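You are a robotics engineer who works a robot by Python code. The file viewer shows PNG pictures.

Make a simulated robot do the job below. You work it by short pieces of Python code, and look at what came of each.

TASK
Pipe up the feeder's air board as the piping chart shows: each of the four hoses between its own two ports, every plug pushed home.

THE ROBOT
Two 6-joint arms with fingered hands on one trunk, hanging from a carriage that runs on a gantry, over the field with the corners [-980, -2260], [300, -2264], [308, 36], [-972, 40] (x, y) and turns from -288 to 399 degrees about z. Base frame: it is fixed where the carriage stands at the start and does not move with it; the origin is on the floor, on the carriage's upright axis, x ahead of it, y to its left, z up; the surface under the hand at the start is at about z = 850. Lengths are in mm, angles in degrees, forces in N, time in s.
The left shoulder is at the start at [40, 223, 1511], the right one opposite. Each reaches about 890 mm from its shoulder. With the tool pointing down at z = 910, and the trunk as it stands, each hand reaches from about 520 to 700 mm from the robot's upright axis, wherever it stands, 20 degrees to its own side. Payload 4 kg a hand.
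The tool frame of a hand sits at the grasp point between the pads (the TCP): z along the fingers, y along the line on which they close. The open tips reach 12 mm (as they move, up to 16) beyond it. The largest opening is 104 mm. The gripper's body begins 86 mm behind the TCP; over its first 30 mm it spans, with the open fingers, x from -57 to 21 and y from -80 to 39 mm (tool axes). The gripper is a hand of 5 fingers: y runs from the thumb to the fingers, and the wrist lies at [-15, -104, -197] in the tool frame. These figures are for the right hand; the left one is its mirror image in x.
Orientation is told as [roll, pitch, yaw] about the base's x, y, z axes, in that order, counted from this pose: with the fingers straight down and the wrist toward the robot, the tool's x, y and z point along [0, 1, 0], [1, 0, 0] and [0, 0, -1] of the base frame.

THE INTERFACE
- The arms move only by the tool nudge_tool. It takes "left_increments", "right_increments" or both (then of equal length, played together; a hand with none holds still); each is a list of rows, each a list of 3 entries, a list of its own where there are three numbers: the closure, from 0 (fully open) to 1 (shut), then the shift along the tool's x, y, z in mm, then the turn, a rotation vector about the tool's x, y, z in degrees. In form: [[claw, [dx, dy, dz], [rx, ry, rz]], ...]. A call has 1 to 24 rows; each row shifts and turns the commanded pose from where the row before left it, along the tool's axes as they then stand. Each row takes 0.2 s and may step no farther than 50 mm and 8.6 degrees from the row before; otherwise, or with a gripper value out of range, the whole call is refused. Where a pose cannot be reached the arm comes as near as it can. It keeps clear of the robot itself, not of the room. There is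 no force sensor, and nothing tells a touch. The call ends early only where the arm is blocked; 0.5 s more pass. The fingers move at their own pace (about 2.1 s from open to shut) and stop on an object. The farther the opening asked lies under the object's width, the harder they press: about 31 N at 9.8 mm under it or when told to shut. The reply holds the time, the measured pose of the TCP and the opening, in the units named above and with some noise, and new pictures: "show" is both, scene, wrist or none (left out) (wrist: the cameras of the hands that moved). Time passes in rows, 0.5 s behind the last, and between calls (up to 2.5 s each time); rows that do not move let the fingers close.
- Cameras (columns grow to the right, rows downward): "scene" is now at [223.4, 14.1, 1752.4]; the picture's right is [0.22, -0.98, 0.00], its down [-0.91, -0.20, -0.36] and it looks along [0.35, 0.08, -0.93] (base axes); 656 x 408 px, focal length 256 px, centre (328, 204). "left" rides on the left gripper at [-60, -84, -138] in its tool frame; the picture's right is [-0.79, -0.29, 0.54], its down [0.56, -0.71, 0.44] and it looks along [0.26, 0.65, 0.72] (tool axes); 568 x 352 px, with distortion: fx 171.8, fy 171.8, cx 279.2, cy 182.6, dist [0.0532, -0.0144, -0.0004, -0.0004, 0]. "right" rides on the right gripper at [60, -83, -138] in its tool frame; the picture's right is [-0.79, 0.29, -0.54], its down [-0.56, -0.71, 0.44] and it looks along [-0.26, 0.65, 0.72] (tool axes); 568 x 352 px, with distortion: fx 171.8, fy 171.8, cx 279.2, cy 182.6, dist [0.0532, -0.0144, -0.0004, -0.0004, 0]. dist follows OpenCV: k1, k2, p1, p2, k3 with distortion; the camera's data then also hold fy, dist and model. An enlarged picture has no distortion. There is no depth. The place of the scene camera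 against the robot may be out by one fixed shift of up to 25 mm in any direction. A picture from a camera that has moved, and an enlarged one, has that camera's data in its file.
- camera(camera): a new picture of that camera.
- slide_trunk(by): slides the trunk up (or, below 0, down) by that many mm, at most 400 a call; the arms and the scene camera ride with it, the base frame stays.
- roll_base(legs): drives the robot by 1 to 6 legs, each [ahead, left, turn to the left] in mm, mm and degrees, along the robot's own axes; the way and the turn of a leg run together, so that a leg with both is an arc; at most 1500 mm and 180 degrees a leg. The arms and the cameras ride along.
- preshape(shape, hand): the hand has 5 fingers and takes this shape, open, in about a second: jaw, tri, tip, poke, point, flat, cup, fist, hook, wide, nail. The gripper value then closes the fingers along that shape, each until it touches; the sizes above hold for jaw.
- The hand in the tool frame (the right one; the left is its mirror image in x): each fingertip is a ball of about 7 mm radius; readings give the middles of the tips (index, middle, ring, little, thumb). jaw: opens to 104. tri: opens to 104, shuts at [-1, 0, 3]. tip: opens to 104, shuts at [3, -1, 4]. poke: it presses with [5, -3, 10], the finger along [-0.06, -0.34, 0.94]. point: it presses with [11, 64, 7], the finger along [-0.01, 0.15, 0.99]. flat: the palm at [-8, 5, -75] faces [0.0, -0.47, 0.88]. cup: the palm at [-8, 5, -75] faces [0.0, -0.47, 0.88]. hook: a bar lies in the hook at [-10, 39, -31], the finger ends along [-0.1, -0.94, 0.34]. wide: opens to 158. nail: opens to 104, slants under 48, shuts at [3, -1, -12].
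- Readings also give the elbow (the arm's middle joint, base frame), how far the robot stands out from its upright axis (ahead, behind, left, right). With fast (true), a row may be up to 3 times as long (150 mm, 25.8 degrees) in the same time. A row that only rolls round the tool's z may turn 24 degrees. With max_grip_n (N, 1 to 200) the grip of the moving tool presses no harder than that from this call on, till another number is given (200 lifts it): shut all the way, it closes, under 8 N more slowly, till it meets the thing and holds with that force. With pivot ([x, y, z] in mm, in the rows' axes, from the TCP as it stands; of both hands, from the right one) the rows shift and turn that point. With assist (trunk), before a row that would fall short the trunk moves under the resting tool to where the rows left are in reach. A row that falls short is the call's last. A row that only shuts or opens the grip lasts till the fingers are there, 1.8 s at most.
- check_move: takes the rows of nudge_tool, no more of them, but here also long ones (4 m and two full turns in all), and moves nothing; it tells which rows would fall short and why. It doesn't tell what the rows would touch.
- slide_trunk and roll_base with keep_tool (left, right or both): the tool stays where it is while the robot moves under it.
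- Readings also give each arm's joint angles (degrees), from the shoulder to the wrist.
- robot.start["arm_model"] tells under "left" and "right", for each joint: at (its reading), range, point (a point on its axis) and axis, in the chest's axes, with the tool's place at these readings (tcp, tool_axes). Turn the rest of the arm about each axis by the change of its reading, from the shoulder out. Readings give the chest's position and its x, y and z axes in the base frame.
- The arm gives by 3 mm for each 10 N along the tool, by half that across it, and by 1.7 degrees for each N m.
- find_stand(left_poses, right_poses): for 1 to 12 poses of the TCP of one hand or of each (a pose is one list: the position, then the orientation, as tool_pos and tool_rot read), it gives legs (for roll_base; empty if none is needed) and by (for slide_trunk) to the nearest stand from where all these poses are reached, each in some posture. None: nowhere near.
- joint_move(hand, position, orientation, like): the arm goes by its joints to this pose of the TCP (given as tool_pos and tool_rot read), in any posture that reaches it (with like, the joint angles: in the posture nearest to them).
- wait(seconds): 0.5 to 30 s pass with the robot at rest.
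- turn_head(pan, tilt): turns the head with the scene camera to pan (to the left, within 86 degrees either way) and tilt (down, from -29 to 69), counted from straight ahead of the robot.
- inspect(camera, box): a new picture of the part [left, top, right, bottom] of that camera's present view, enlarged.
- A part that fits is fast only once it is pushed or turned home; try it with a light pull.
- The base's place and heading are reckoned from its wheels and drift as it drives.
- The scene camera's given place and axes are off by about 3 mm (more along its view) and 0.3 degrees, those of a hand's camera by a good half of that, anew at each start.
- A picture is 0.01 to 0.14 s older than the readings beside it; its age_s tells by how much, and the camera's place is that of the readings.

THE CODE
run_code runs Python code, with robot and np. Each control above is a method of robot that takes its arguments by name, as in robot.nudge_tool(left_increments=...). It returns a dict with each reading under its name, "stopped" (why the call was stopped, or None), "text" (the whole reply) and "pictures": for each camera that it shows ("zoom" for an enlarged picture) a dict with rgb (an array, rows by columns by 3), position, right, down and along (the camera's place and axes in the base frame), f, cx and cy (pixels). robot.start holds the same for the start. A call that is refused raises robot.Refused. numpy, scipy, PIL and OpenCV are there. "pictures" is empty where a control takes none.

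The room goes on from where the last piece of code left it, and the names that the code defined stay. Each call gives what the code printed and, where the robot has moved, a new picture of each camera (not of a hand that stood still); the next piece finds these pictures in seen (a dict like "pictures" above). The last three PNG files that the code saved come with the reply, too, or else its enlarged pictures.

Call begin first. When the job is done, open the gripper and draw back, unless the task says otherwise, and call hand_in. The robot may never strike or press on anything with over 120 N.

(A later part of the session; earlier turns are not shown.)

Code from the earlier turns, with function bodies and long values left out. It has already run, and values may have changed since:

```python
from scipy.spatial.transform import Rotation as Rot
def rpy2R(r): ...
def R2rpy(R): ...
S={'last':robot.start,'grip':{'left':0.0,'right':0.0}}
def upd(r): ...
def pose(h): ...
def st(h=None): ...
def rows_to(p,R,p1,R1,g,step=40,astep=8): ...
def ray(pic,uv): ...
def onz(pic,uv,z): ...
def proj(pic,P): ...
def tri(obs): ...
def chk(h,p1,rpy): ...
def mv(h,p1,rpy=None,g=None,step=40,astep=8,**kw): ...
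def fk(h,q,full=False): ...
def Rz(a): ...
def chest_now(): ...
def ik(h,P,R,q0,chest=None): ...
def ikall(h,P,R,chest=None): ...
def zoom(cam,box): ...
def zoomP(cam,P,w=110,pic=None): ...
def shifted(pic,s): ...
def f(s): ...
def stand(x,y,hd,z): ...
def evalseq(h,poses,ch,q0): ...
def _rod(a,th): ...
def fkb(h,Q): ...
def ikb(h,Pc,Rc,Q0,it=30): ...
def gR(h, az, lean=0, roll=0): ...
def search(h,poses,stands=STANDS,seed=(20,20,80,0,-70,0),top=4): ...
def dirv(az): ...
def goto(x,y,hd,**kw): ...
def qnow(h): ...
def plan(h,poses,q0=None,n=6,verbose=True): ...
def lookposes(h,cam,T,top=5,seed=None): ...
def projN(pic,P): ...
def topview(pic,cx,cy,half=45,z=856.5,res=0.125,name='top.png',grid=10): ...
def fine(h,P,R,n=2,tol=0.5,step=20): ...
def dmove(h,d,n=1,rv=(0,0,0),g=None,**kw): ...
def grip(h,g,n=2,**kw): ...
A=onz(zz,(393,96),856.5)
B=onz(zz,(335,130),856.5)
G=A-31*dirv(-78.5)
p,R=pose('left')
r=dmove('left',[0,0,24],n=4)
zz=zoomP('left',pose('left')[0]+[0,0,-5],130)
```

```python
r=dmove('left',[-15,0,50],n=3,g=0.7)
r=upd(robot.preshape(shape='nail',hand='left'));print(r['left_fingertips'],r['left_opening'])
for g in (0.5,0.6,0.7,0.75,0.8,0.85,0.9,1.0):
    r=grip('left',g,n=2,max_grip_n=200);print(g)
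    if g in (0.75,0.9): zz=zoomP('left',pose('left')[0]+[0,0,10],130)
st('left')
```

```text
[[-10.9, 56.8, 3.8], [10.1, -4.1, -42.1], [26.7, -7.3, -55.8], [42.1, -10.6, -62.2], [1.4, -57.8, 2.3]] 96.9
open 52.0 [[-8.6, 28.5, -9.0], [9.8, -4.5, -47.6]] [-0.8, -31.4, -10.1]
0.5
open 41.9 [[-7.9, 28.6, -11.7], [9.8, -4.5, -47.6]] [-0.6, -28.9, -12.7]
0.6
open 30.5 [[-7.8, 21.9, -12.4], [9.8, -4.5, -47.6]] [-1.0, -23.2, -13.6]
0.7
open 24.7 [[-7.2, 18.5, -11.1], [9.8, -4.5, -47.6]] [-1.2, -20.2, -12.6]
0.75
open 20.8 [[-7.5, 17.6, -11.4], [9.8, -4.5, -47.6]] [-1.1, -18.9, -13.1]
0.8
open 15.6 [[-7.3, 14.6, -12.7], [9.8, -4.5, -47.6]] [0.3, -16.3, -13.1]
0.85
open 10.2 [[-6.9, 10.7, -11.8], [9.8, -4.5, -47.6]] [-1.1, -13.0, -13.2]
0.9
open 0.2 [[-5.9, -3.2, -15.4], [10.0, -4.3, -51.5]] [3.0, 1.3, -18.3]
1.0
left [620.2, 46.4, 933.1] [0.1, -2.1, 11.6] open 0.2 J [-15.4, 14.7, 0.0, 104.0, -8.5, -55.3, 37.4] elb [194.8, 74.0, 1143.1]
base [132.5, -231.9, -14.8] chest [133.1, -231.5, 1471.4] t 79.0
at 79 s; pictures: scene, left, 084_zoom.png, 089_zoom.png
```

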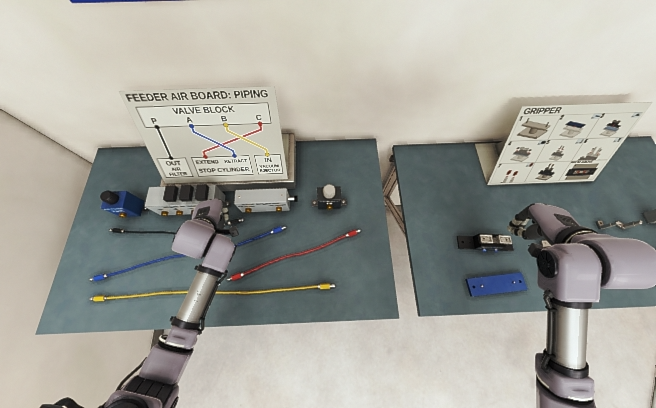

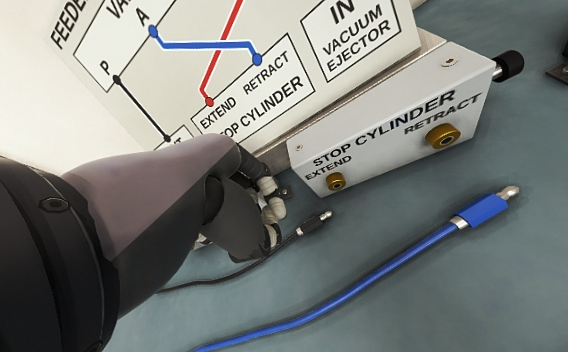

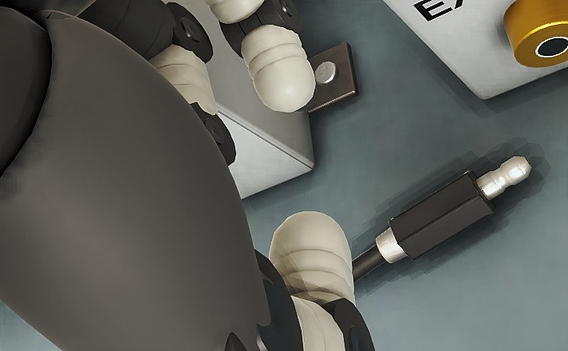

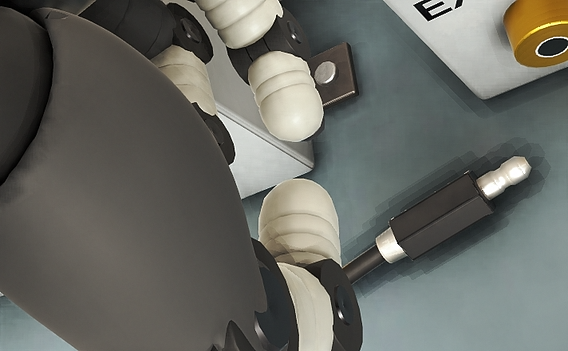

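```python
A=onz(zz,(529,163),857);B=onz(zz,(381,249),857);d=A-B;az=np.degrees(np.arctan2(d[1],d[0]));print(A,B,az,np.linalg.norm(d))
r=dmove('left',[-40,0,30],n=2)
r=upd(robot.preshape(shape='tri',hand='left'));r=grip('left',0.74,n=2)
G=A-31*dirv(az)
r=mv('left',[G[0],G[1],900],gR('left',az,0,-2),step=25)
r=mv('left',[G[0],G[1],866],gR('left',az,0,-2),step=12);st('left')
def avgpose(h,n=3):
    ps=[];rs=[]
    for i in range(n):
        r=upd(robot.wait(seconds=0.5));ps.append(r[h+'_tool_pos']);rs.append(r[h+'_tool_rot'])
    S['last'][h+'_tool_pos']=np.mean(ps,0).round(2).tolist()
    S['last'][h+'_tool_rot']=R2rpy(Rot.from_matrix([rpy2R(x) for x in rs]).mean().as_matrix()).round(2).tolist()
    return np.array(ps)
print(avgpose('left',4))
p,R=pose('left');r=dmove('left',np.array([G[0],G[1],862.3])-p);print(avgpose('left',3))
r=grip('left',1.0,n=3,max_grip_n=5);print(avgpose('left',3));print(S['last']['left_fingertips'],S['last']['left_opening'])
zz=zoomP('left',G,130)
```

```text
[644.75  14.5  857.  ] [634.41  67.7  857.  ] -79.00371419198278 54.199054030222825
open 23.9 [[-7.4, 20.0, 4.4], [9.9, 19.4, 3.9]] [0.0, -21.2, 3.3]
left [639.0, 45.1, 867.8] [0.1, -1.9, 11.0] open 24.3 J [-10.0, 12.2, 0.0, 87.2, -10.8, -43.5, 37.3] elb [220.5, 49.0, 1133.6]
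base [132.5, -231.9, -14.8] chest [133.1, -231.5, 1471.4] t 88.0
[[639.2  46.1 867.1]
 [639.2  46.  867.1]
 [639.2  46.  867.1]
 [639.2  46.  867.1]]
[[638.4  45.8 861.9]
 [639.8  45.9 863.2]
 [639.8  45.6 863.2]]
open 6.6 [[-5.1, 10.5, 5.1], [10.0, 9.7, 3.9]] [-0.3, -16.9, 3.2]
[[640.1  44.9 864.3]
 [640.1  44.9 864.3]
 [640.1  44.9 864.3]]
[[-5.1, 10.5, 5.1], [10.0, 9.7, 3.9], [27.2, -5.8, -64.0], [41.2, -8.5, -67.3], [-0.3, -16.9, 3.2]] 6.7
at 97 s; pictures: scene, left, 110_zoom.png
```

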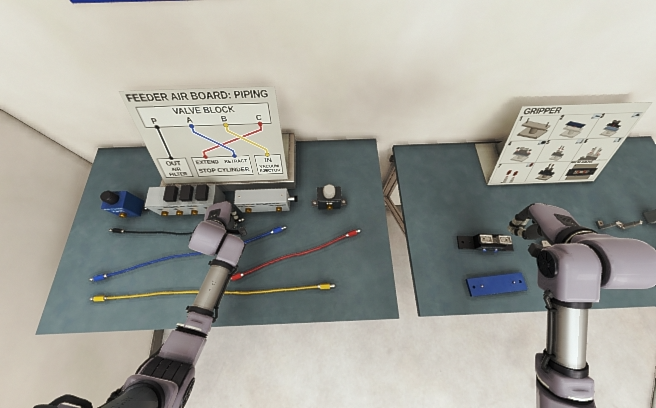

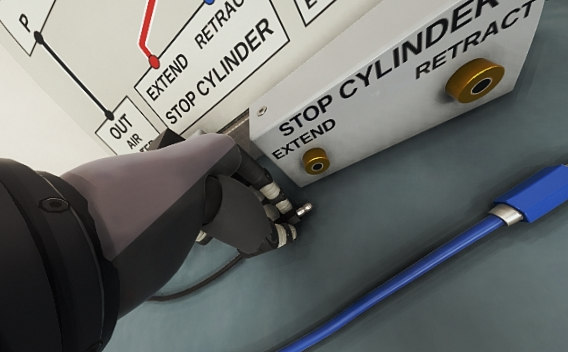

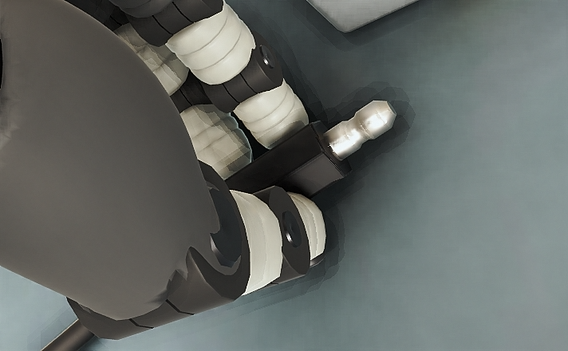

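```python
r=dmove('left',[0,0,24],n=4);st('left');print(r['left_fingertips'])
def handzoom(h,w=130):
    p,R=pose(h);s=1 if h=='right' else -1
    return zoomP(h,p+R@np.array([s*12,0,5.]),w)
zz=handzoom('left')
for F in (10,16,24):
    r=grip('left',1.0,n=3,max_grip_n=F)
    if F>10: zz=handzoom('left')
```

```text
left [639.5, 45.9, 885.6] [0.2, -1.9, 11.0] open 0.1 J [-10.8, 12.8, 0.0, 91.4, -9.7, -46.9, 36.8] elb [217.4, 55.1, 1134.7]
base [132.5, -231.9, -14.8] chest [133.1, -231.5, 1471.4] t 100.0
[[-5.9, 4.1, 3.2], [9.9, 5.0, 3.2], [26.0, -7.9, -56.0], [41.3, -9.9, -61.7], [-1.1, -7.9, 3.0]]
open 0.1 [[-5.9, 4.1, 3.2], [9.3, 2.3, 2.5]] [0.1, -4.3, 2.7]
open 0.1 [[-5.9, 4.1, 3.2], [10.0, 1.9, 2.2]] [-0.2, -3.0, 1.9]
open 0.1 [[-5.9, 4.1, 3.2], [10.0, -0.2, 1.9]] [0.2, -2.4, 1.0]
at 104 s; pictures: scene, left, 114_zoom.png, 118_zoom.png, 121_zoom.png
```

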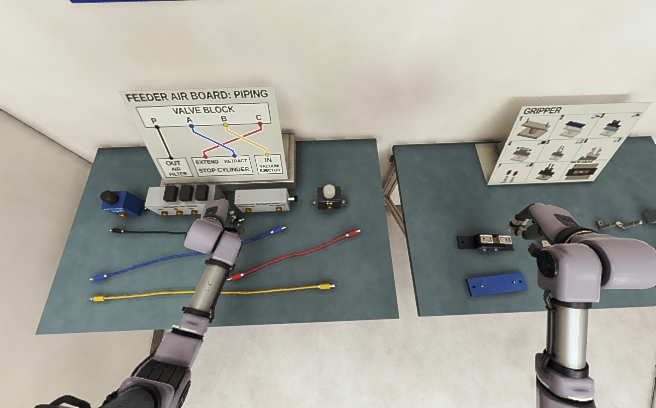

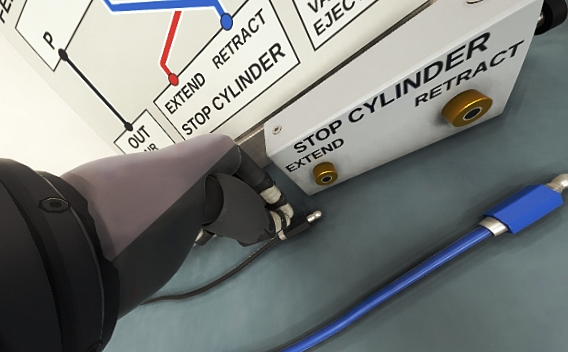

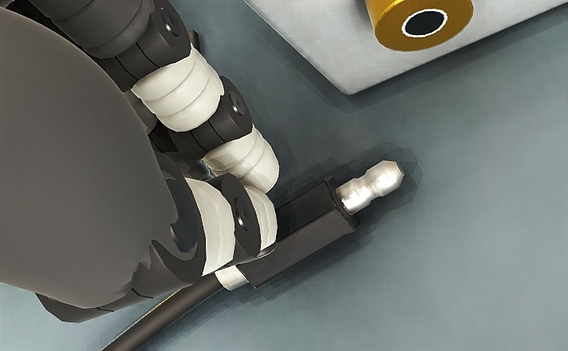

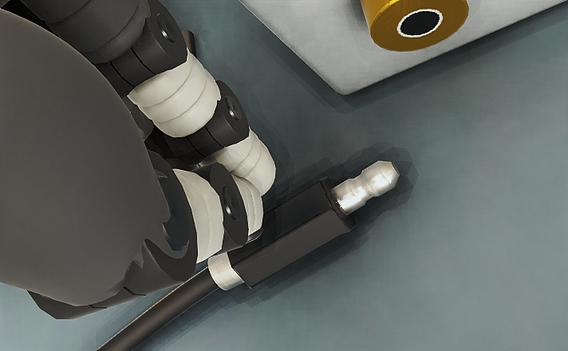

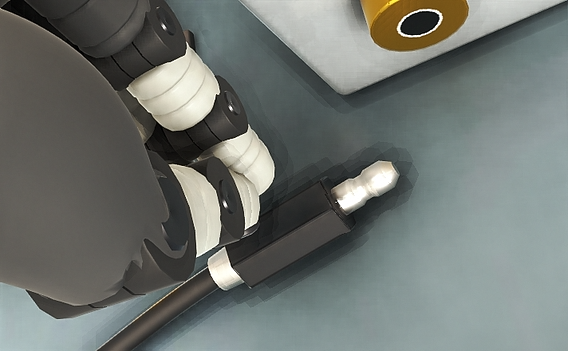

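```python
r=dmove('left',[0,0,20],n=2);r=grip('left',0.72,n=2,max_grip_n=200)
for cam in ([500,-330,1030],[540,-370,1040],[480,-380,1000]):
    print(cam);L=lookposes('right',np.array(cam,float),[645,100,870],top=4)
```

```text
open 28.9 [[-6.6, 21.1, 4.0], [10.4, 21.3, 3.8]] [0.2, -21.5, 2.9]
[500, -330, 1030]
0 [ 615. -214.  976.] [ 53. -37.  19.] (-0.5, 0.3) [ 15. -16.  61.  79. -66. -65.] 7 elb [ 248. -397. 1159.] wr [ 527. -419.  998.]
1 [ 610. -219.  958.] [ 61. -25.   9.] (-0.5, 0.3) [ 12. -16.  62.  77. -61. -51.] 7 elb [ 236. -393. 1154.] wr [ 510. -417.  987.]
2 [ 615. -208.  993.] [ 39. -48.  33.] (-0.5, 0.3) [ 16. -16.  62.  80. -71. -77.] 7 elb [ 255. -396. 1162.] wr [ 540. -418. 1013.]
3 [ 601. -222.  942.] [ 68. -12.   2.] (-0.5, 0.3) [  9. -16.  64.  72. -57. -36.] 7 elb [ 220. -385. 1151.] wr [ 492. -414.  980.]
[540, -370, 1040]
0 [ 639. -247.  973.] [ 59. -29.  17.] (-0.5, 0.3) [ 25. -12.  47.  82. -67. -58.] 11 elb [ 297. -434. 1179.] wr [ 564. -456. 1000.]
1 [ 642. -241.  991.] [ 49. -40.  28.] (-0.5, 0.3) [ 28. -12.  45.  84. -72. -72.] 11 elb [ 310. -436. 1187.] wr [ 580. -455. 1012.]
2 [ 632. -251.  957.] [ 66. -16.  10.] (-0.5, 0.3) [ 21. -12.  51.  77. -63. -42.] 11 elb [ 278. -427. 1169.] wr [ 546. -455.  991.]
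3 [ 641. -234. 1008.] [ 34. -50.  44.] (-0.5, 0.3) [ 29. -12.  47.  84. -78. -83.] 11 elb [ 314. -434. 1191.] wr [ 592. -452. 1028.]
[480, -380, 1000]
0 [ 597. -261.  958.] [ 58. -40.  14.] (-0.5, 0.3) [ 17.  -8.  53.  93. -70. -72.] 15 elb [ 249. -441. 1154.] wr [ 506. -466.  961.]
1 [ 592. -264.  940.] [ 67. -27.   6.] (-0.5, 0.3) [ 15.  -8.  53.  92. -65. -59.] 15 elb [ 238. -438. 1150.] wr [ 490. -463.  950.]
2 [ 597. -256.  976.] [ 45. -51.  28.] (-0.5, 0.3) [ 17.  -9.  55.  93. -75. -83.] 14 elb [ 253. -439. 1156.] wr [ 520. -466.  976.]
3 [ 583. -266.  924.] [ 73. -13.   0.] (-0.5, 0.3) [ 11.  -9.  56.  87. -60. -44.] 14 elb [ 222. -430. 1144.] wr [ 472. -459.  943.]
at 108 s; pictures: scene, left
```

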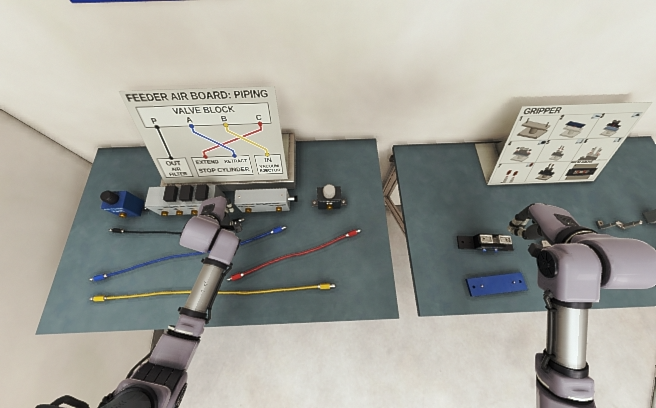

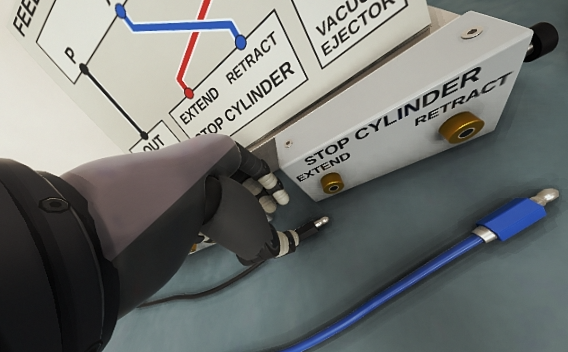

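```python
Ro=rpy2R([53,-37,19])
m=plan('right',[([570,-400,1110],rpy2R([30,-20,5])),([590,-230,1010],Ro)])
if m>3:
    r=mv('right',[570,-400,1110],[30,-20,5]);r=mv('right',[590,-230,1010],Ro);st('right')
zz=handzoom('left')
zo=zoomP('right',[640,45,880],95)
```

```text
plan [ 570. -400. 1110.] [ -1. -17. 122.  30. -78. -16.] margin 6.2 elbow [ 162. -367. 1141.] wrist [ 426. -525. 1228.]
  plan [ 590. -230. 1010.] [  7. -16.  78.  74. -70. -55.] margin 6.1 elbow [ 208. -383. 1147.] wrist [ 505. -435. 1032.]
right [562.4, -435.8, 1107.2] [27.0, -17.3, 3.5] open 0.0 J [-0.9, -11.5, 0.0, 124.1, 29.5, -78.9, -11.7] elb [156.1, -396.0, 1132.9]
base [132.5, -231.9, -14.8] chest [133.1, -231.7, 1471.4] t 112.6
at 113 s; pictures: scene, right, 129_zoom.png, 131_zoom.png
```

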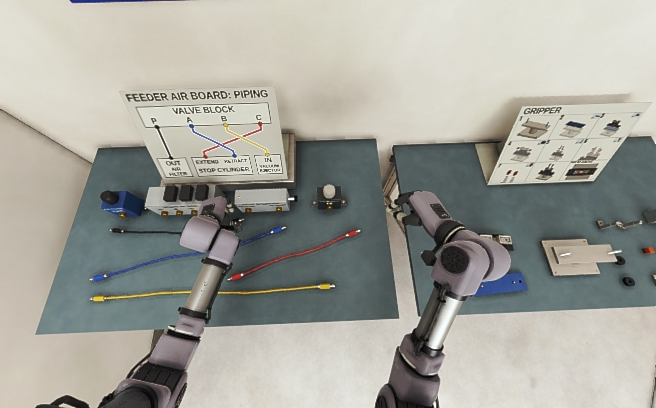

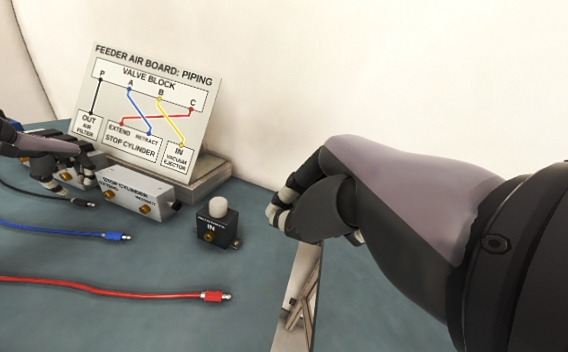

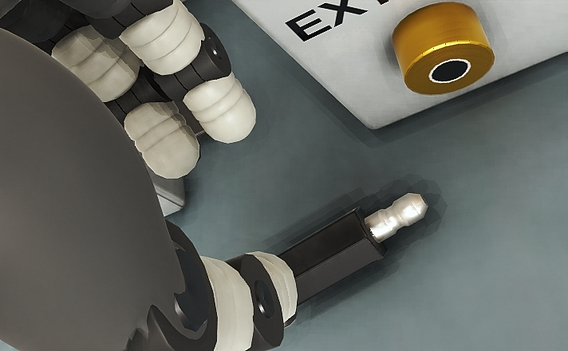

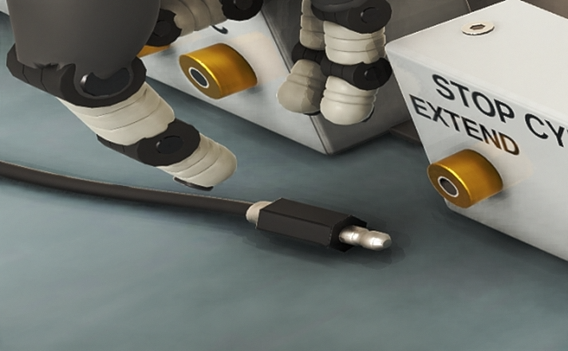

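```python
print(S['last']['text'][:400])
print(tri([(zz,(426,201)),(zo,(387,241))]),tri([(zz,(450,71)),(zo,(447.5,186))]))
A=onz(zz,(426,201),857);B=onz(zz,(371,229),857);print(A,B)
az=-79;G=A-31*dirv(az)
r=mv('left',[G[0],G[1],866],gR('left',az,0,0),step=12);st('left')
p,R=pose('left');r=dmove('left',np.array([G[0],G[1],863])-p);st('left');print(r['left_fingertips'])
zz=handzoom('left')
zo=zoomP('right',[640,45,870],70)
```

```text
time: 112.6
left_tool_pos: [639.5, 44.9, 905.9]
left_tool_rot: [0.2, -1.9, 10.9]
left_opening: 28.9
left_shape: tri
left_fingertips: [[-6.6, 21.1, 4.0], [10.4, 22.7, 3.6], [26.3, -6.5, -55.5], [42.2, -10.1, -62.2], [0.2, -21.5, 2.9]]
left_joint angles: [-11.6, 13.7, 0.0, 95.8, -8.5, -50.5, 36.3]
left_elbow: [214.5, 60.0, 1138.9]
right_tool_pos: [562.4, -435.8, 1107.2]
right_tool_rot: [27.0, -17.3,
(array([647.11,  16.51, 854.17]), array([0.53, 0.53])) (array([662.35,  -5.6 , 883.04]), array([0.21, 0.21]))
[645.3   15.82 857.  ] [643.15  32.23 857.  ]
left [640.0, 46.6, 865.5] [-0.3, -0.1, 11.0] open 28.9 J [-9.2, 12.7, 0.0, 87.1, -8.0, -45.3, 35.7] elb [226.3, 54.0, 1134.4]
base [132.5, -231.9, -14.8] chest [133.1, -231.6, 1471.4] t 116.3
left [637.5, 47.8, 863.6] [-0.3, -0.2, 11.0] open 28.9 J [-9.3, 12.7, 0.0, 86.6, -8.2, -44.8, 35.9] elb [226.3, 54.0, 1134.4]
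base [132.5, -231.9, -14.8] chest [133.1, -231.4, 1471.4] t 117.7
[[-6.6, 21.1, 4.0], [10.4, 22.7, 3.6], [26.3, -6.5, -55.5], [42.2, -10.1, -62.2], [0.2, -21.5, 2.9]]
at 118 s; pictures: scene, left, 136_zoom.png, 138_zoom.png
```

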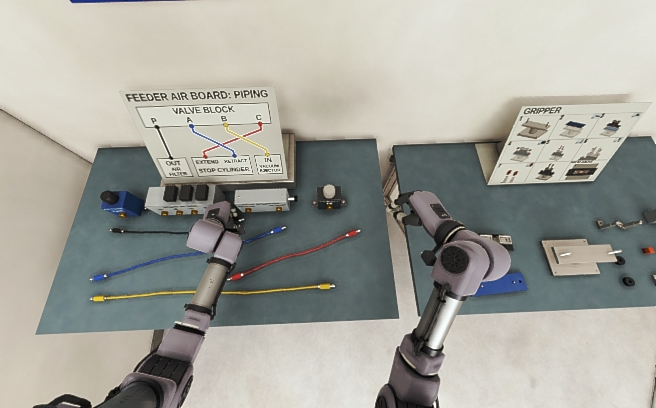

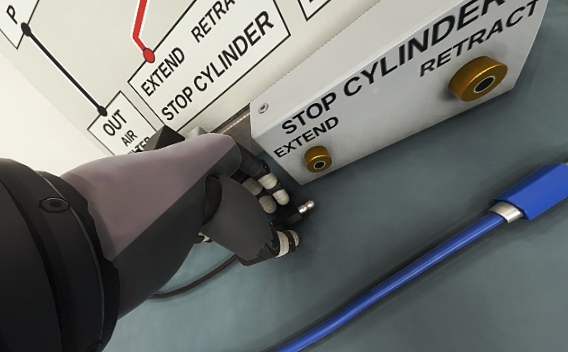

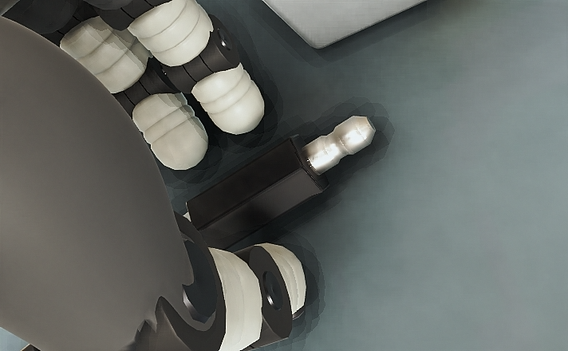

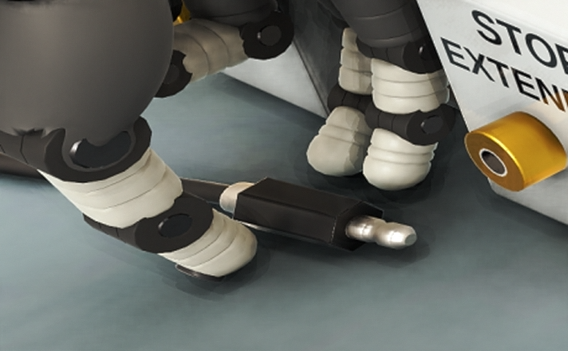

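```python
def tips(r,h): 
    t=r[h+'_fingertips'];return 'z %.1f open %.1f idx %s mid %s th %s'%(r[h+'_tool_pos'][2],r[h+'_opening'],t[0],t[1],t[4])
r=grip('left',0.83,n=2,max_grip_n=200);print(tips(r,'left'))
r=dmove('left',[0,0,-3]);print(tips(r,'left'))
zo1=zoomP('right',[640,45,870],70)
r=grip('left',1.0,n=2,max_grip_n=15);print(tips(r,'left'))
for i in range(5):
    r=dmove('left',[0,0,0.6]);r=upd(robot.wait(seconds=1.0));print(tips(r,'left'))
zo2=zoomP('right',[640,45,870],70)
zz=handzoom('left')
```

```text
open 16.2 [[-7.3, 16.5, 3.8], [9.5, 15.3, 3.7]] [0.2, -17.2, 3.2]
z 863.5 open 16.2 idx [-7.3, 16.5, 3.8] mid [9.5, 15.3, 3.7] th [0.2, -17.2, 3.2]
z 862.3 open 16.9 idx [-7.3, 16.5, 3.8] mid [9.5, 15.3, 3.7] th [0.2, -17.2, 3.2]
open 9.4 [[-6.3, 12.2, 4.2], [9.7, 10.9, 4.1]] [-0.3, -15.3, 3.0]
z 862.5 open 9.4 idx [-6.3, 12.2, 4.2] mid [9.7, 10.9, 4.1] th [-0.3, -15.3, 3.0]
z 862.7 open 9.0 idx [-6.7, 12.2, 2.6] mid [9.7, 10.9, 4.1] th [-0.4, -14.0, 3.1]
z 862.8 open 8.9 idx [-6.7, 12.2, 2.6] mid [9.7, 10.9, 4.1] th [0.1, -13.4, 4.5]
z 862.0 open 8.1 idx [-7.1, 11.9, 4.8] mid [9.7, 10.9, 4.1] th [0.1, -13.4, 4.5]
z 862.4 open 8.2 idx [-7.1, 11.9, 4.8] mid [10.3, 10.6, 5.3] th [0.1, -13.4, 4.5]
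z 864.0 open 8.7 idx [-7.1, 11.9, 4.8] mid [10.3, 10.6, 5.3] th [0.7, -14.1, 2.1]
at 132 s; pictures: scene, left, 143_zoom.png, 156_zoom.png, 158_zoom.png
```

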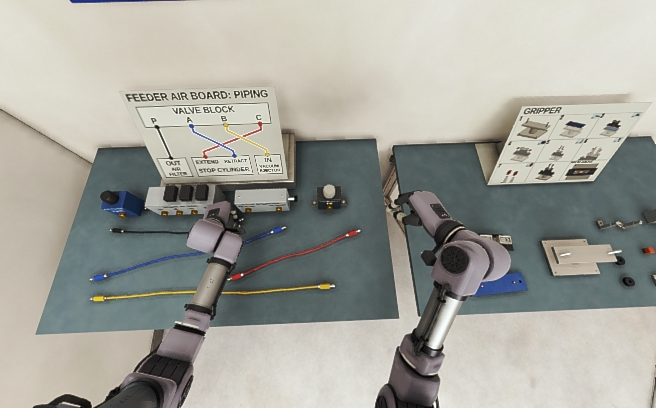

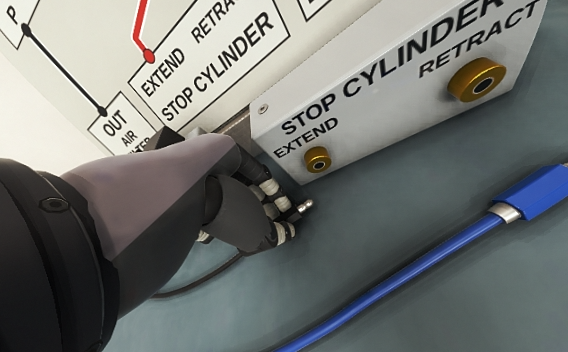

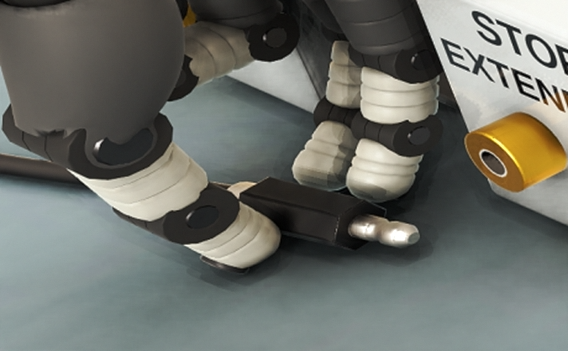

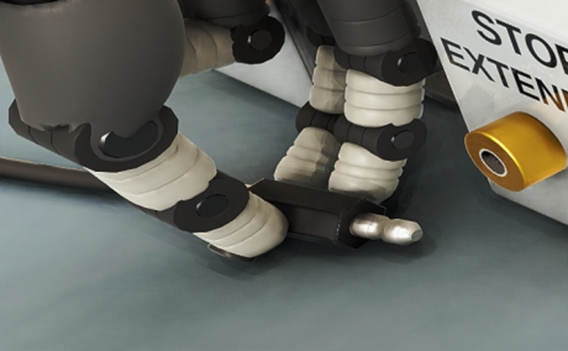

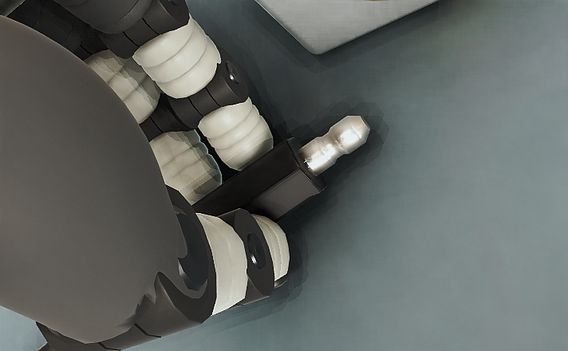

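```python
r=dmove('left',[0,0,4],n=4);print(tips(r,'left'))
r=dmove('left',[0,0,20],n=4);print(tips(r,'left'))
zo1=zoomP('right',[640,45,885],70)
for i in range(3):
    r=upd(robot.wait(seconds=2.0));print(tips(r,'left'))
zo2=zoomP('right',[640,45,885],70)
zz=handzoom('left')
```

```text
z 867.1 open 6.9 idx [-5.9, 8.4, 2.6] mid [10.1, 7.6, 4.7] th [0.4, -8.8, 2.1]
z 887.4 open 2.4 idx [-6.5, 4.7, 1.8] mid [10.2, 9.2, 4.6] th [1.3, -6.8, 1.9]
z 887.3 open 2.7 idx [-6.5, 4.7, 1.8] mid [10.2, 9.2, 4.6] th [1.3, -6.8, 1.9]
z 887.3 open 2.6 idx [-6.5, 4.7, 1.8] mid [10.2, 9.2, 4.6] th [1.3, -6.8, 1.9]
z 887.3 open 2.3 idx [-6.5, 4.7, 1.8] mid [10.2, 9.2, 4.6] th [1.3, -6.8, 1.9]
at 143 s; pictures: scene, left, 163_zoom.png, 168_zoom.png, 170_zoom.png
```

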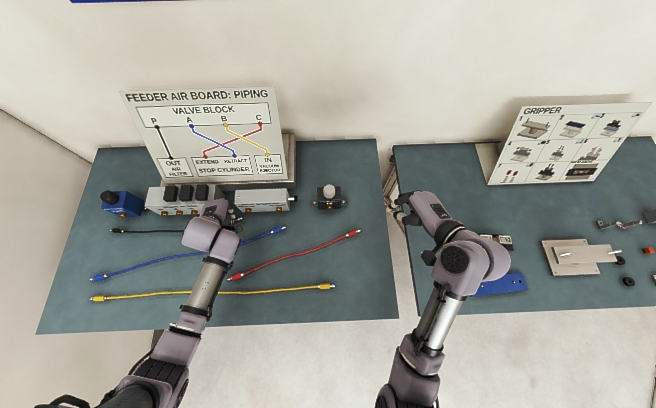

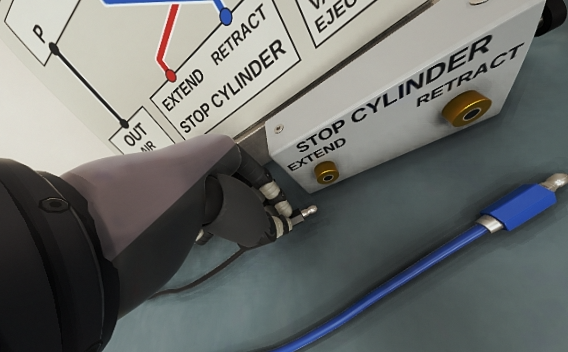

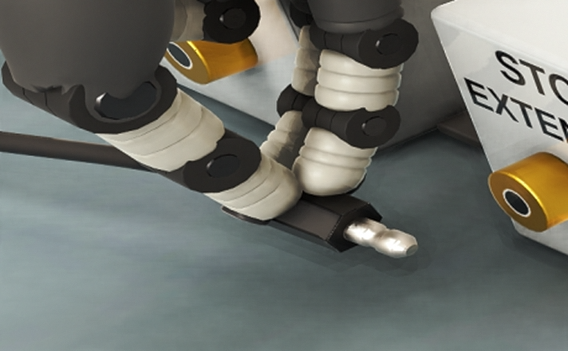

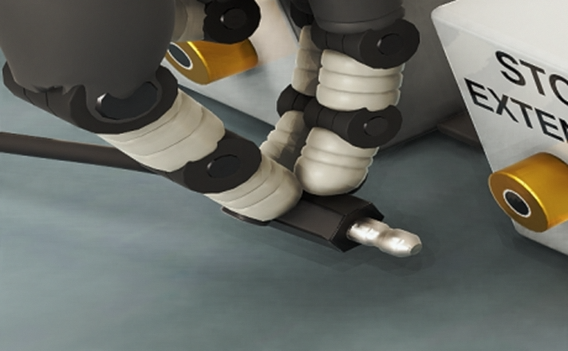

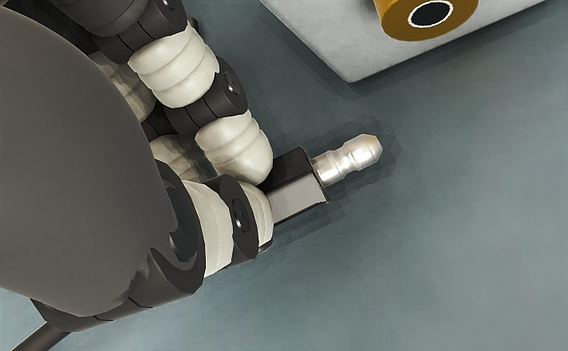

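```python
p,R=pose('left')
for a,b in [((380,146),(418,246)),((317,171),(352,231)),((429,14),(515,201))]:
    P,e=tri([(zz,a),(zo2,b)]);print(P,e,R.T@(P-p))
r=dmove('left',[-12,0,0],n=2)
r=dmove('left',[0,0,-17],n=4);print(tips(r,'left'))
r=grip('left',0.74,n=2,max_grip_n=200)
r=dmove('left',[-5,0,30],n=2)
zz=handzoom('left');zo=zoomP('right',[630,45,870],80)
```

```text
[646.94  17.55 865.62] [0.72 0.72] [-31.28   4.46  21.86]
[643.12  33.05 869.06] [1.11 1.11] [-15.35   3.67  18.33]
[661.75  -6.72 884.39] [0.28 0.28] [-58.02  14.43   3.26]
z 871.7 open 2.2 idx [-6.5, 4.7, 1.8] mid [10.4, 7.8, 4.9] th [1.3, -6.8, 1.9]
open 26.9 [[-6.6, 20.1, 3.5], [10.2, 20.8, 4.1]] [-0.3, -21.3, 2.6]
at 151 s; pictures: scene, left, 177_zoom.png, 179_zoom.png
```

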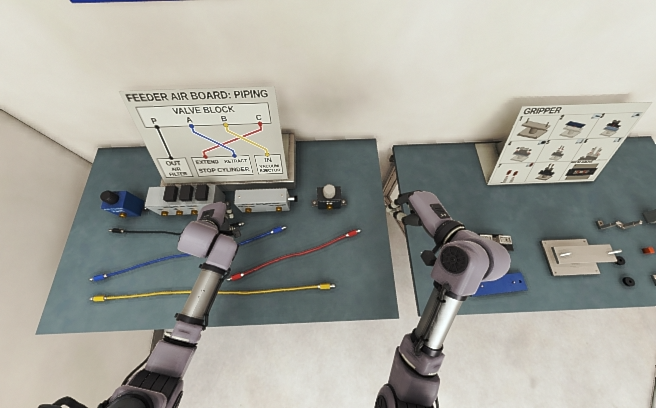

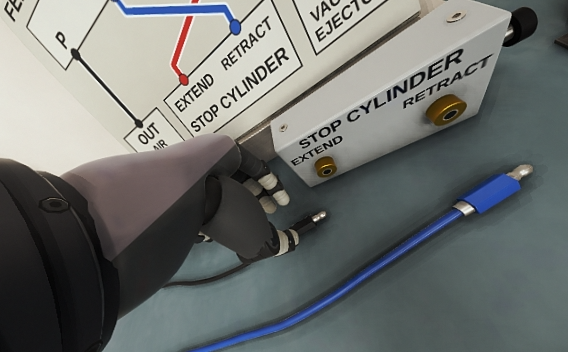

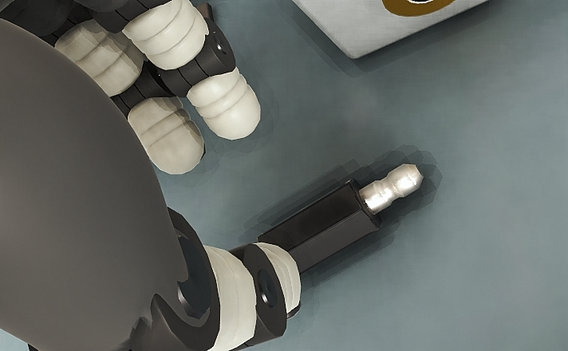

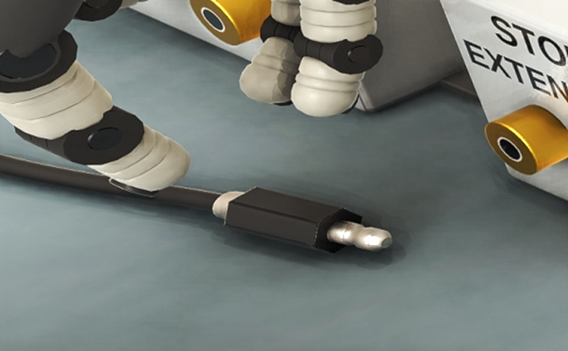

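```python
A=onz(zz,(421,172),856.7);B=onz(zz,(364,200),856.7);print(A,B)
A2=onz(zo,(389,241),856.7);B2=onz(zo,(216,205),856.7);d=A2-B2;az=np.degrees(np.arctan2(d[1],d[0]));print(A2,B2,az)
r=dmove('left',[-40,0,45],n=2)
r=upd(robot.preshape(shape='nail',hand='left'));r=grip('left',0.75,n=2)
G=A-(30+3.5)*dirv(az)
r=mv('left',[G[0],G[1],885],gR('left',az,0,0),step=25)
r=mv('left',[G[0],G[1],853],gR('left',az,0,0),step=10);st('left');print(tips(r,'left'))
zz=zoomP('left',A-20*dirv(az),130);zo=zoomP('right',[630,45,870],70)
```

```text
[631.81  13.34 856.7 ] [630.    30.09 856.7 ]
[631.44  11.97 856.7 ] [618.99  66.54 856.7 ] -77.14822051725166
open 25.6 [[-7.9, 20.0, -11.7], [9.9, -3.9, -47.6]] [-1.0, -21.4, -13.8]
left [622.5, 45.8, 852.9] [0.2, 0.1, 12.8] open 25.7 J [-11.0, 11.4, 0.0, 86.1, -11.8, -43.8, 39.3] elb [212.3, 47.4, 1132.4]
base [132.5, -231.9, -14.8] chest [133.1, -231.5, 1471.4] t 159.9
z 852.9 open 25.7 idx [-7.9, 20.0, -11.7] mid [9.9, -3.9, -47.6] th [-1.0, -21.4, -13.8]
at 160 s; pictures: scene, left, 187_zoom.png, 189_zoom.png
```

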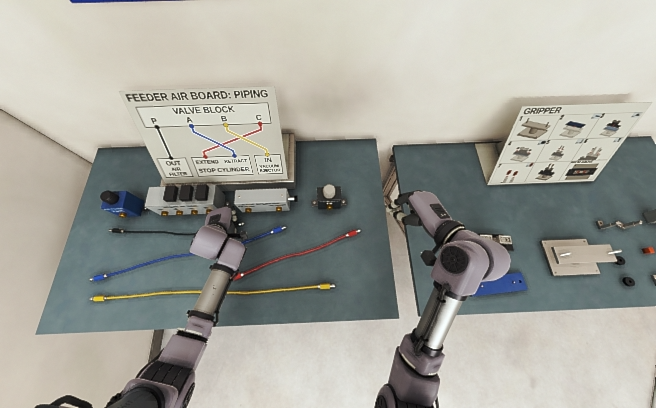

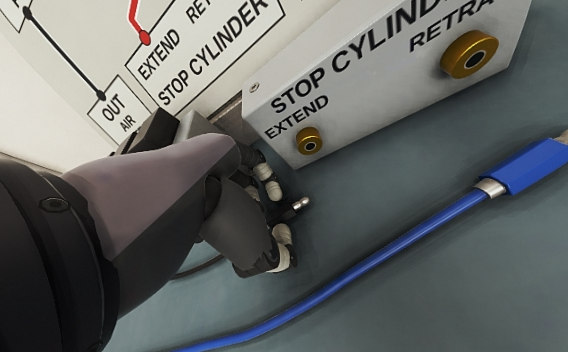

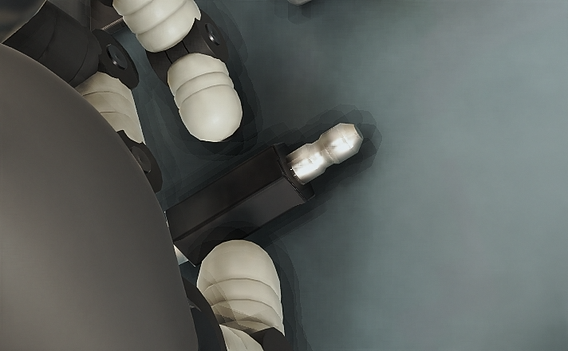

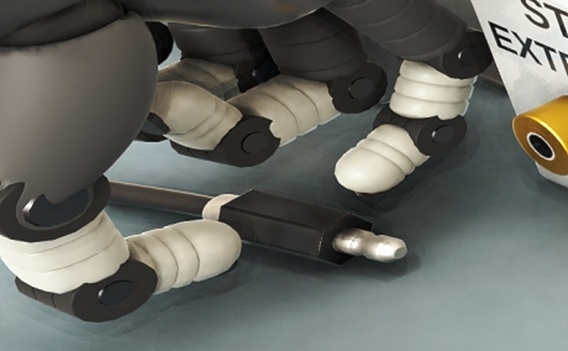

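```python
for i in range(5):
    r=dmove('left',[0,0,-1.5]);print(tips(r,'left'))
zo1=zoomP('right',[630,45,870],70)
r=grip('left',1.0,n=3,max_grip_n=5);print(tips(r,'left'))
r=upd(robot.wait(seconds=1.5));print(tips(r,'left'))
zz=zoomP('left',A-20*dirv(az),130);zo=zoomP('right',[630,45,870],70)
```

```text
z 851.6 open 25.7 idx [-7.9, 20.0, -11.7] mid [9.9, -3.9, -47.6] th [-1.0, -21.4, -13.8]
z 849.8 open 25.7 idx [-7.9, 20.0, -11.7] mid [9.9, -3.9, -47.6] th [-1.0, -21.4, -13.8]
z 849.5 open 25.7 idx [-7.9, 20.0, -11.7] mid [9.9, -3.9, -47.6] th [-1.0, -21.4, -13.8]
z 848.6 open 25.7 idx [-7.9, 20.0, -11.7] mid [9.9, -3.9, -47.6] th [-1.0, -21.4, -13.8]
z 847.0 open 25.7 idx [-7.9, 20.0, -11.7] mid [9.9, -3.9, -47.6] th [-1.0, -21.4, -13.8]
open 10.7 [[-7.1, 10.4, -11.7], [9.3, -3.7, -54.8]] [0.2, -15.1, -13.1]
z 847.4 open 10.7 idx [-7.1, 10.4, -11.7] mid [9.3, -3.7, -54.8] th [0.2, -15.1, -13.1]
z 847.3 open 10.7 idx [-7.1, 10.4, -11.7] mid [10.1, -2.6, -57.3] th [0.2, -15.1, -13.1]
at 170 s; pictures: scene, left, 197_zoom.png, 201_zoom.png, 203_zoom.png
```

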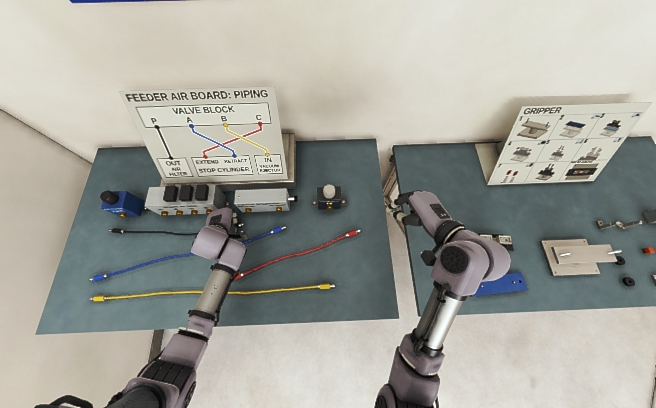

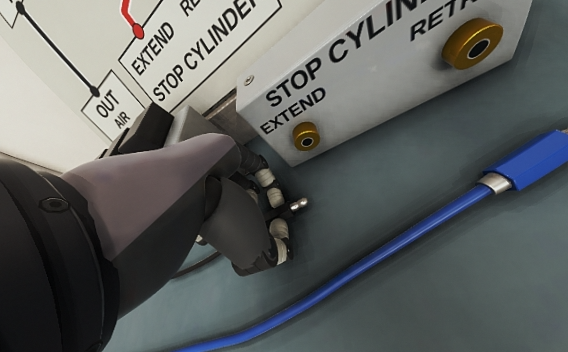

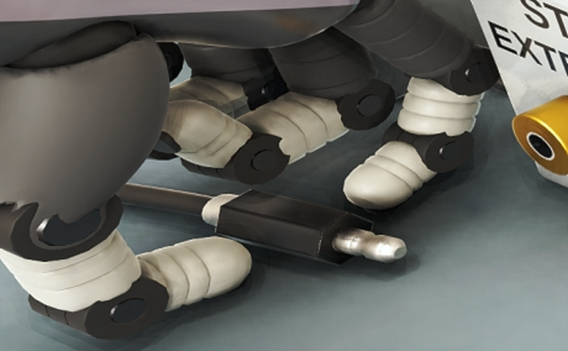

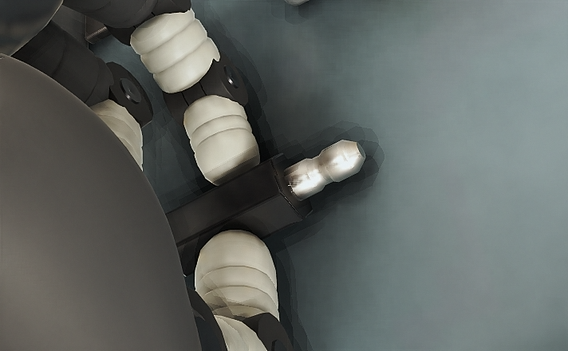

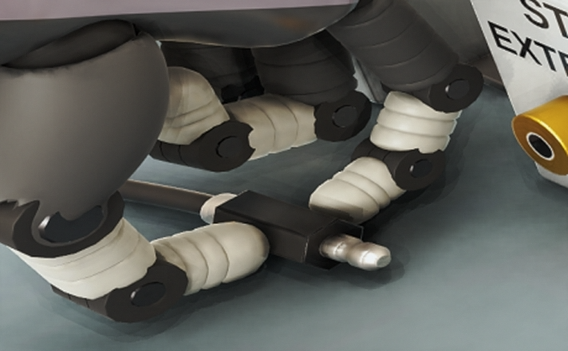

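```python
r=dmove('left',[0,0,24],n=3);print(tips(r,'left'))
zo1=zoomP('right',[630,45,885],70)
for F in (10,16):
    r=grip('left',1.0,n=3,max_grip_n=F);print(tips(r,'left'))
zz=zoomP('left',A-20*dirv(az)+[0,0,24],130);zo=zoomP('right',[630,45,885],70)
```

```text
z 870.7 open 10.6 idx [-7.1, 10.4, -11.7] mid [10.1, -2.6, -57.3] th [-0.3, -15.0, -13.8]
open 8.2 [[-7.5, 8.9, -11.7], [10.2, -3.0, -58.1]] [-0.1, -14.1, -12.7]
z 870.5 open 8.2 idx [-7.5, 8.9, -11.7] mid [10.2, -3.0, -58.1] th [-0.1, -14.1, -12.7]
open 6.9 [[-7.5, 8.9, -11.1], [10.2, -3.0, -58.1]] [-0.1, -14.1, -12.7]
z 870.4 open 6.9 idx [-7.5, 8.9, -11.1] mid [10.2, -3.0, -58.1] th [-0.1, -14.1, -12.7]
at 175 s; pictures: scene, left, 207_zoom.png, 211_zoom.png, 213_zoom.png
```

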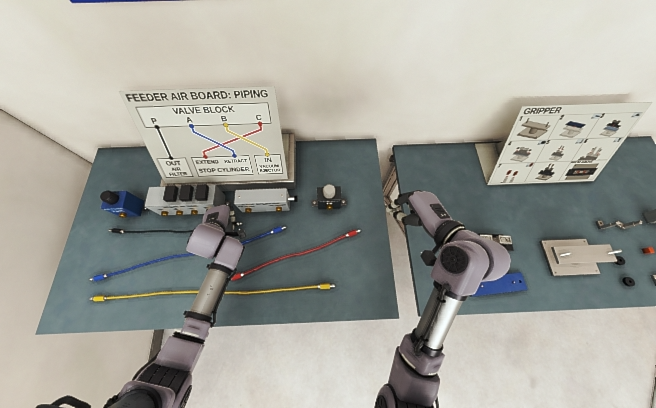

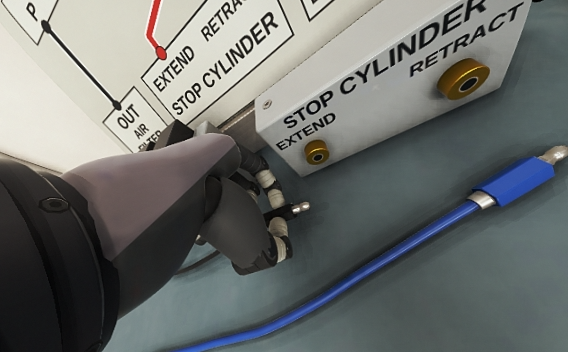

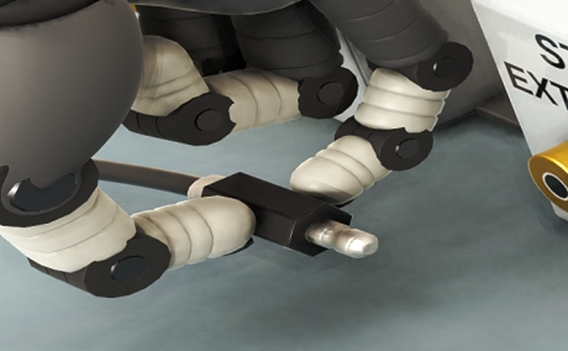

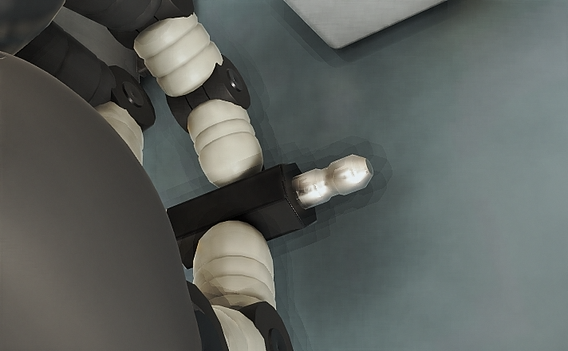

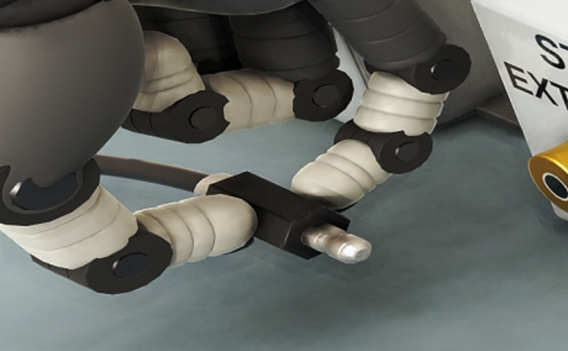

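```python
p,R=pose('left')
pts=[]
for a,b in [((368,169),(366,249)),((300,190),(312,233))]:
    P,e=tri([(zz,a),(zo,b)]);print(P,e,R.T@(P-p));pts.append(R.T@(P-p))
print((pts[0]-pts[1])/np.linalg.norm(pts[0]-pts[1]))
def pinchframe(h):
    s=1 if h=='right' else -1
    k=np.radians(16.0)
    a=np.array([s*np.cos(k),-np.sin(k),0]);up=np.array([0,0,-1.]);lf=np.cross(up,a)
    return np.array([s*3.7,-2.4,-12.4]),np.c_[a,lf,up]
def gN(h,az,lean=15,roll=0,pitch=0):
    s=1 if h=='right' else -1
    c,F=pinchframe(h)
    return Rz(az)@Rot.from_euler('y',pitch,degrees=True).as_matrix()@Rot.from_euler('x',s*roll,degrees=True).as_matrix()@Rot.from_euler('y',-lean,degrees=True).as_matrix()@F.T
def tcpN(h,C,R): return np.array(C,float)-R@pinchframe(h)[0]
r=dmove('left',[-25,8,0],n=3)
r=dmove('left',[0,0,-21],n=4);print(tips(r,'left'))
r=grip('left',0.73,n=2,max_grip_n=200)
r=dmove('left',[0,0,35],n=3)
zz=zoomP('left',[600,45,857],130);zo=zoomP('right',[600,50,870],80)
```

```text
[627.03  17.46 873.1 ] [0.4 0.4] [-28.34  -1.8   -2.79]
[625.69  32.8  874.62] [1.01 1.01] [-13.08   0.29  -4.26]
[-0.99 -0.13  0.09]
z 850.4 open 6.3 idx [-6.9, 8.2, -10.8] mid [10.2, -3.0, -58.1] th [0.0, -14.2, -12.2]
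open 28.0 [[-7.6, 20.7, -10.6], [10.2, -3.6, -47.3]] [0.6, -21.5, -12.8]
at 182 s; pictures: scene, left, 220_zoom.png, 222_zoom.png
```

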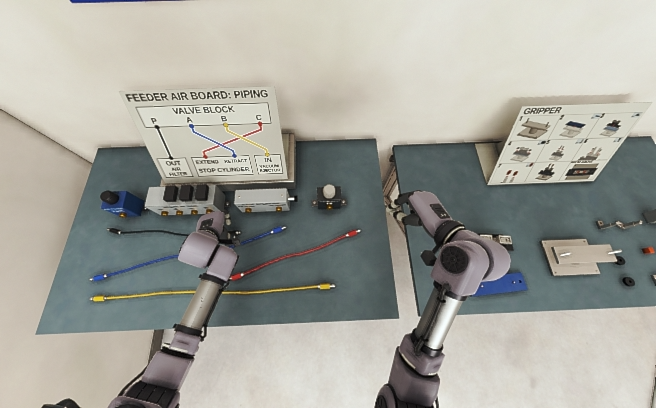

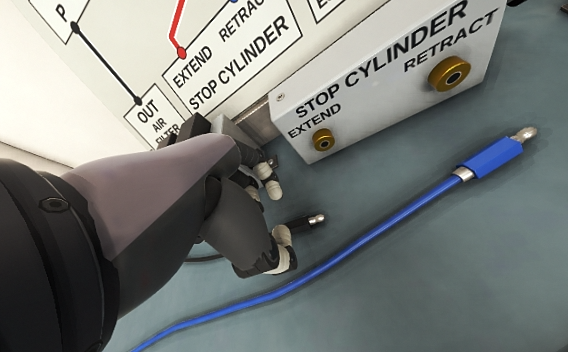

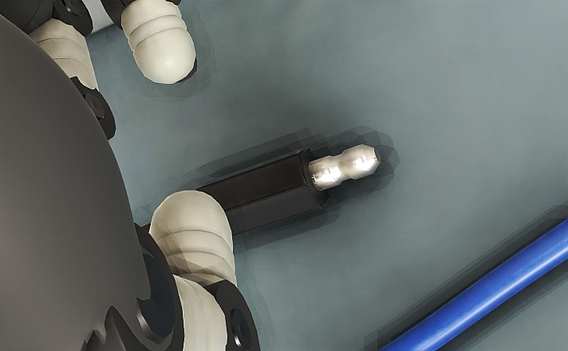

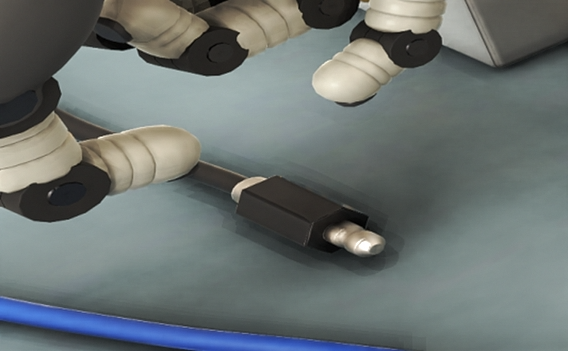

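```python
A=onz(zz,(377,157),856.7);B=onz(zz,(314,177),856.7);print(A,B)
A2=onz(zo,(378,246),856.7);B2=onz(zo,(238,189),856.7);d=A2-B2;az=np.degrees(np.arctan2(d[1],d[0]));print(A2,B2,az,np.linalg.norm(d))
e1=onz(zz,(202,189),863.2);e2=onz(zz,(297,156),863.2);d=e2-e1;print('edge az',np.degrees(np.arctan2(d[1],d[0])))
print('blue',onz(zo,(100,322),854),onz(zo,(300,343),854))
topview(zz,598,45)
```

```text
[598.06  21.95 856.7 ] [598.27  38.31 856.7 ]
[598.98  19.78 856.7 ] [596.64  75.15 856.7 ] -87.57959289050726 55.41881643722177
edge az -90.00323689661315
blue [551.17  46.62 854.  ] [567.87  -0.86 854.  ]
at 182 s; pictures: top.png
```

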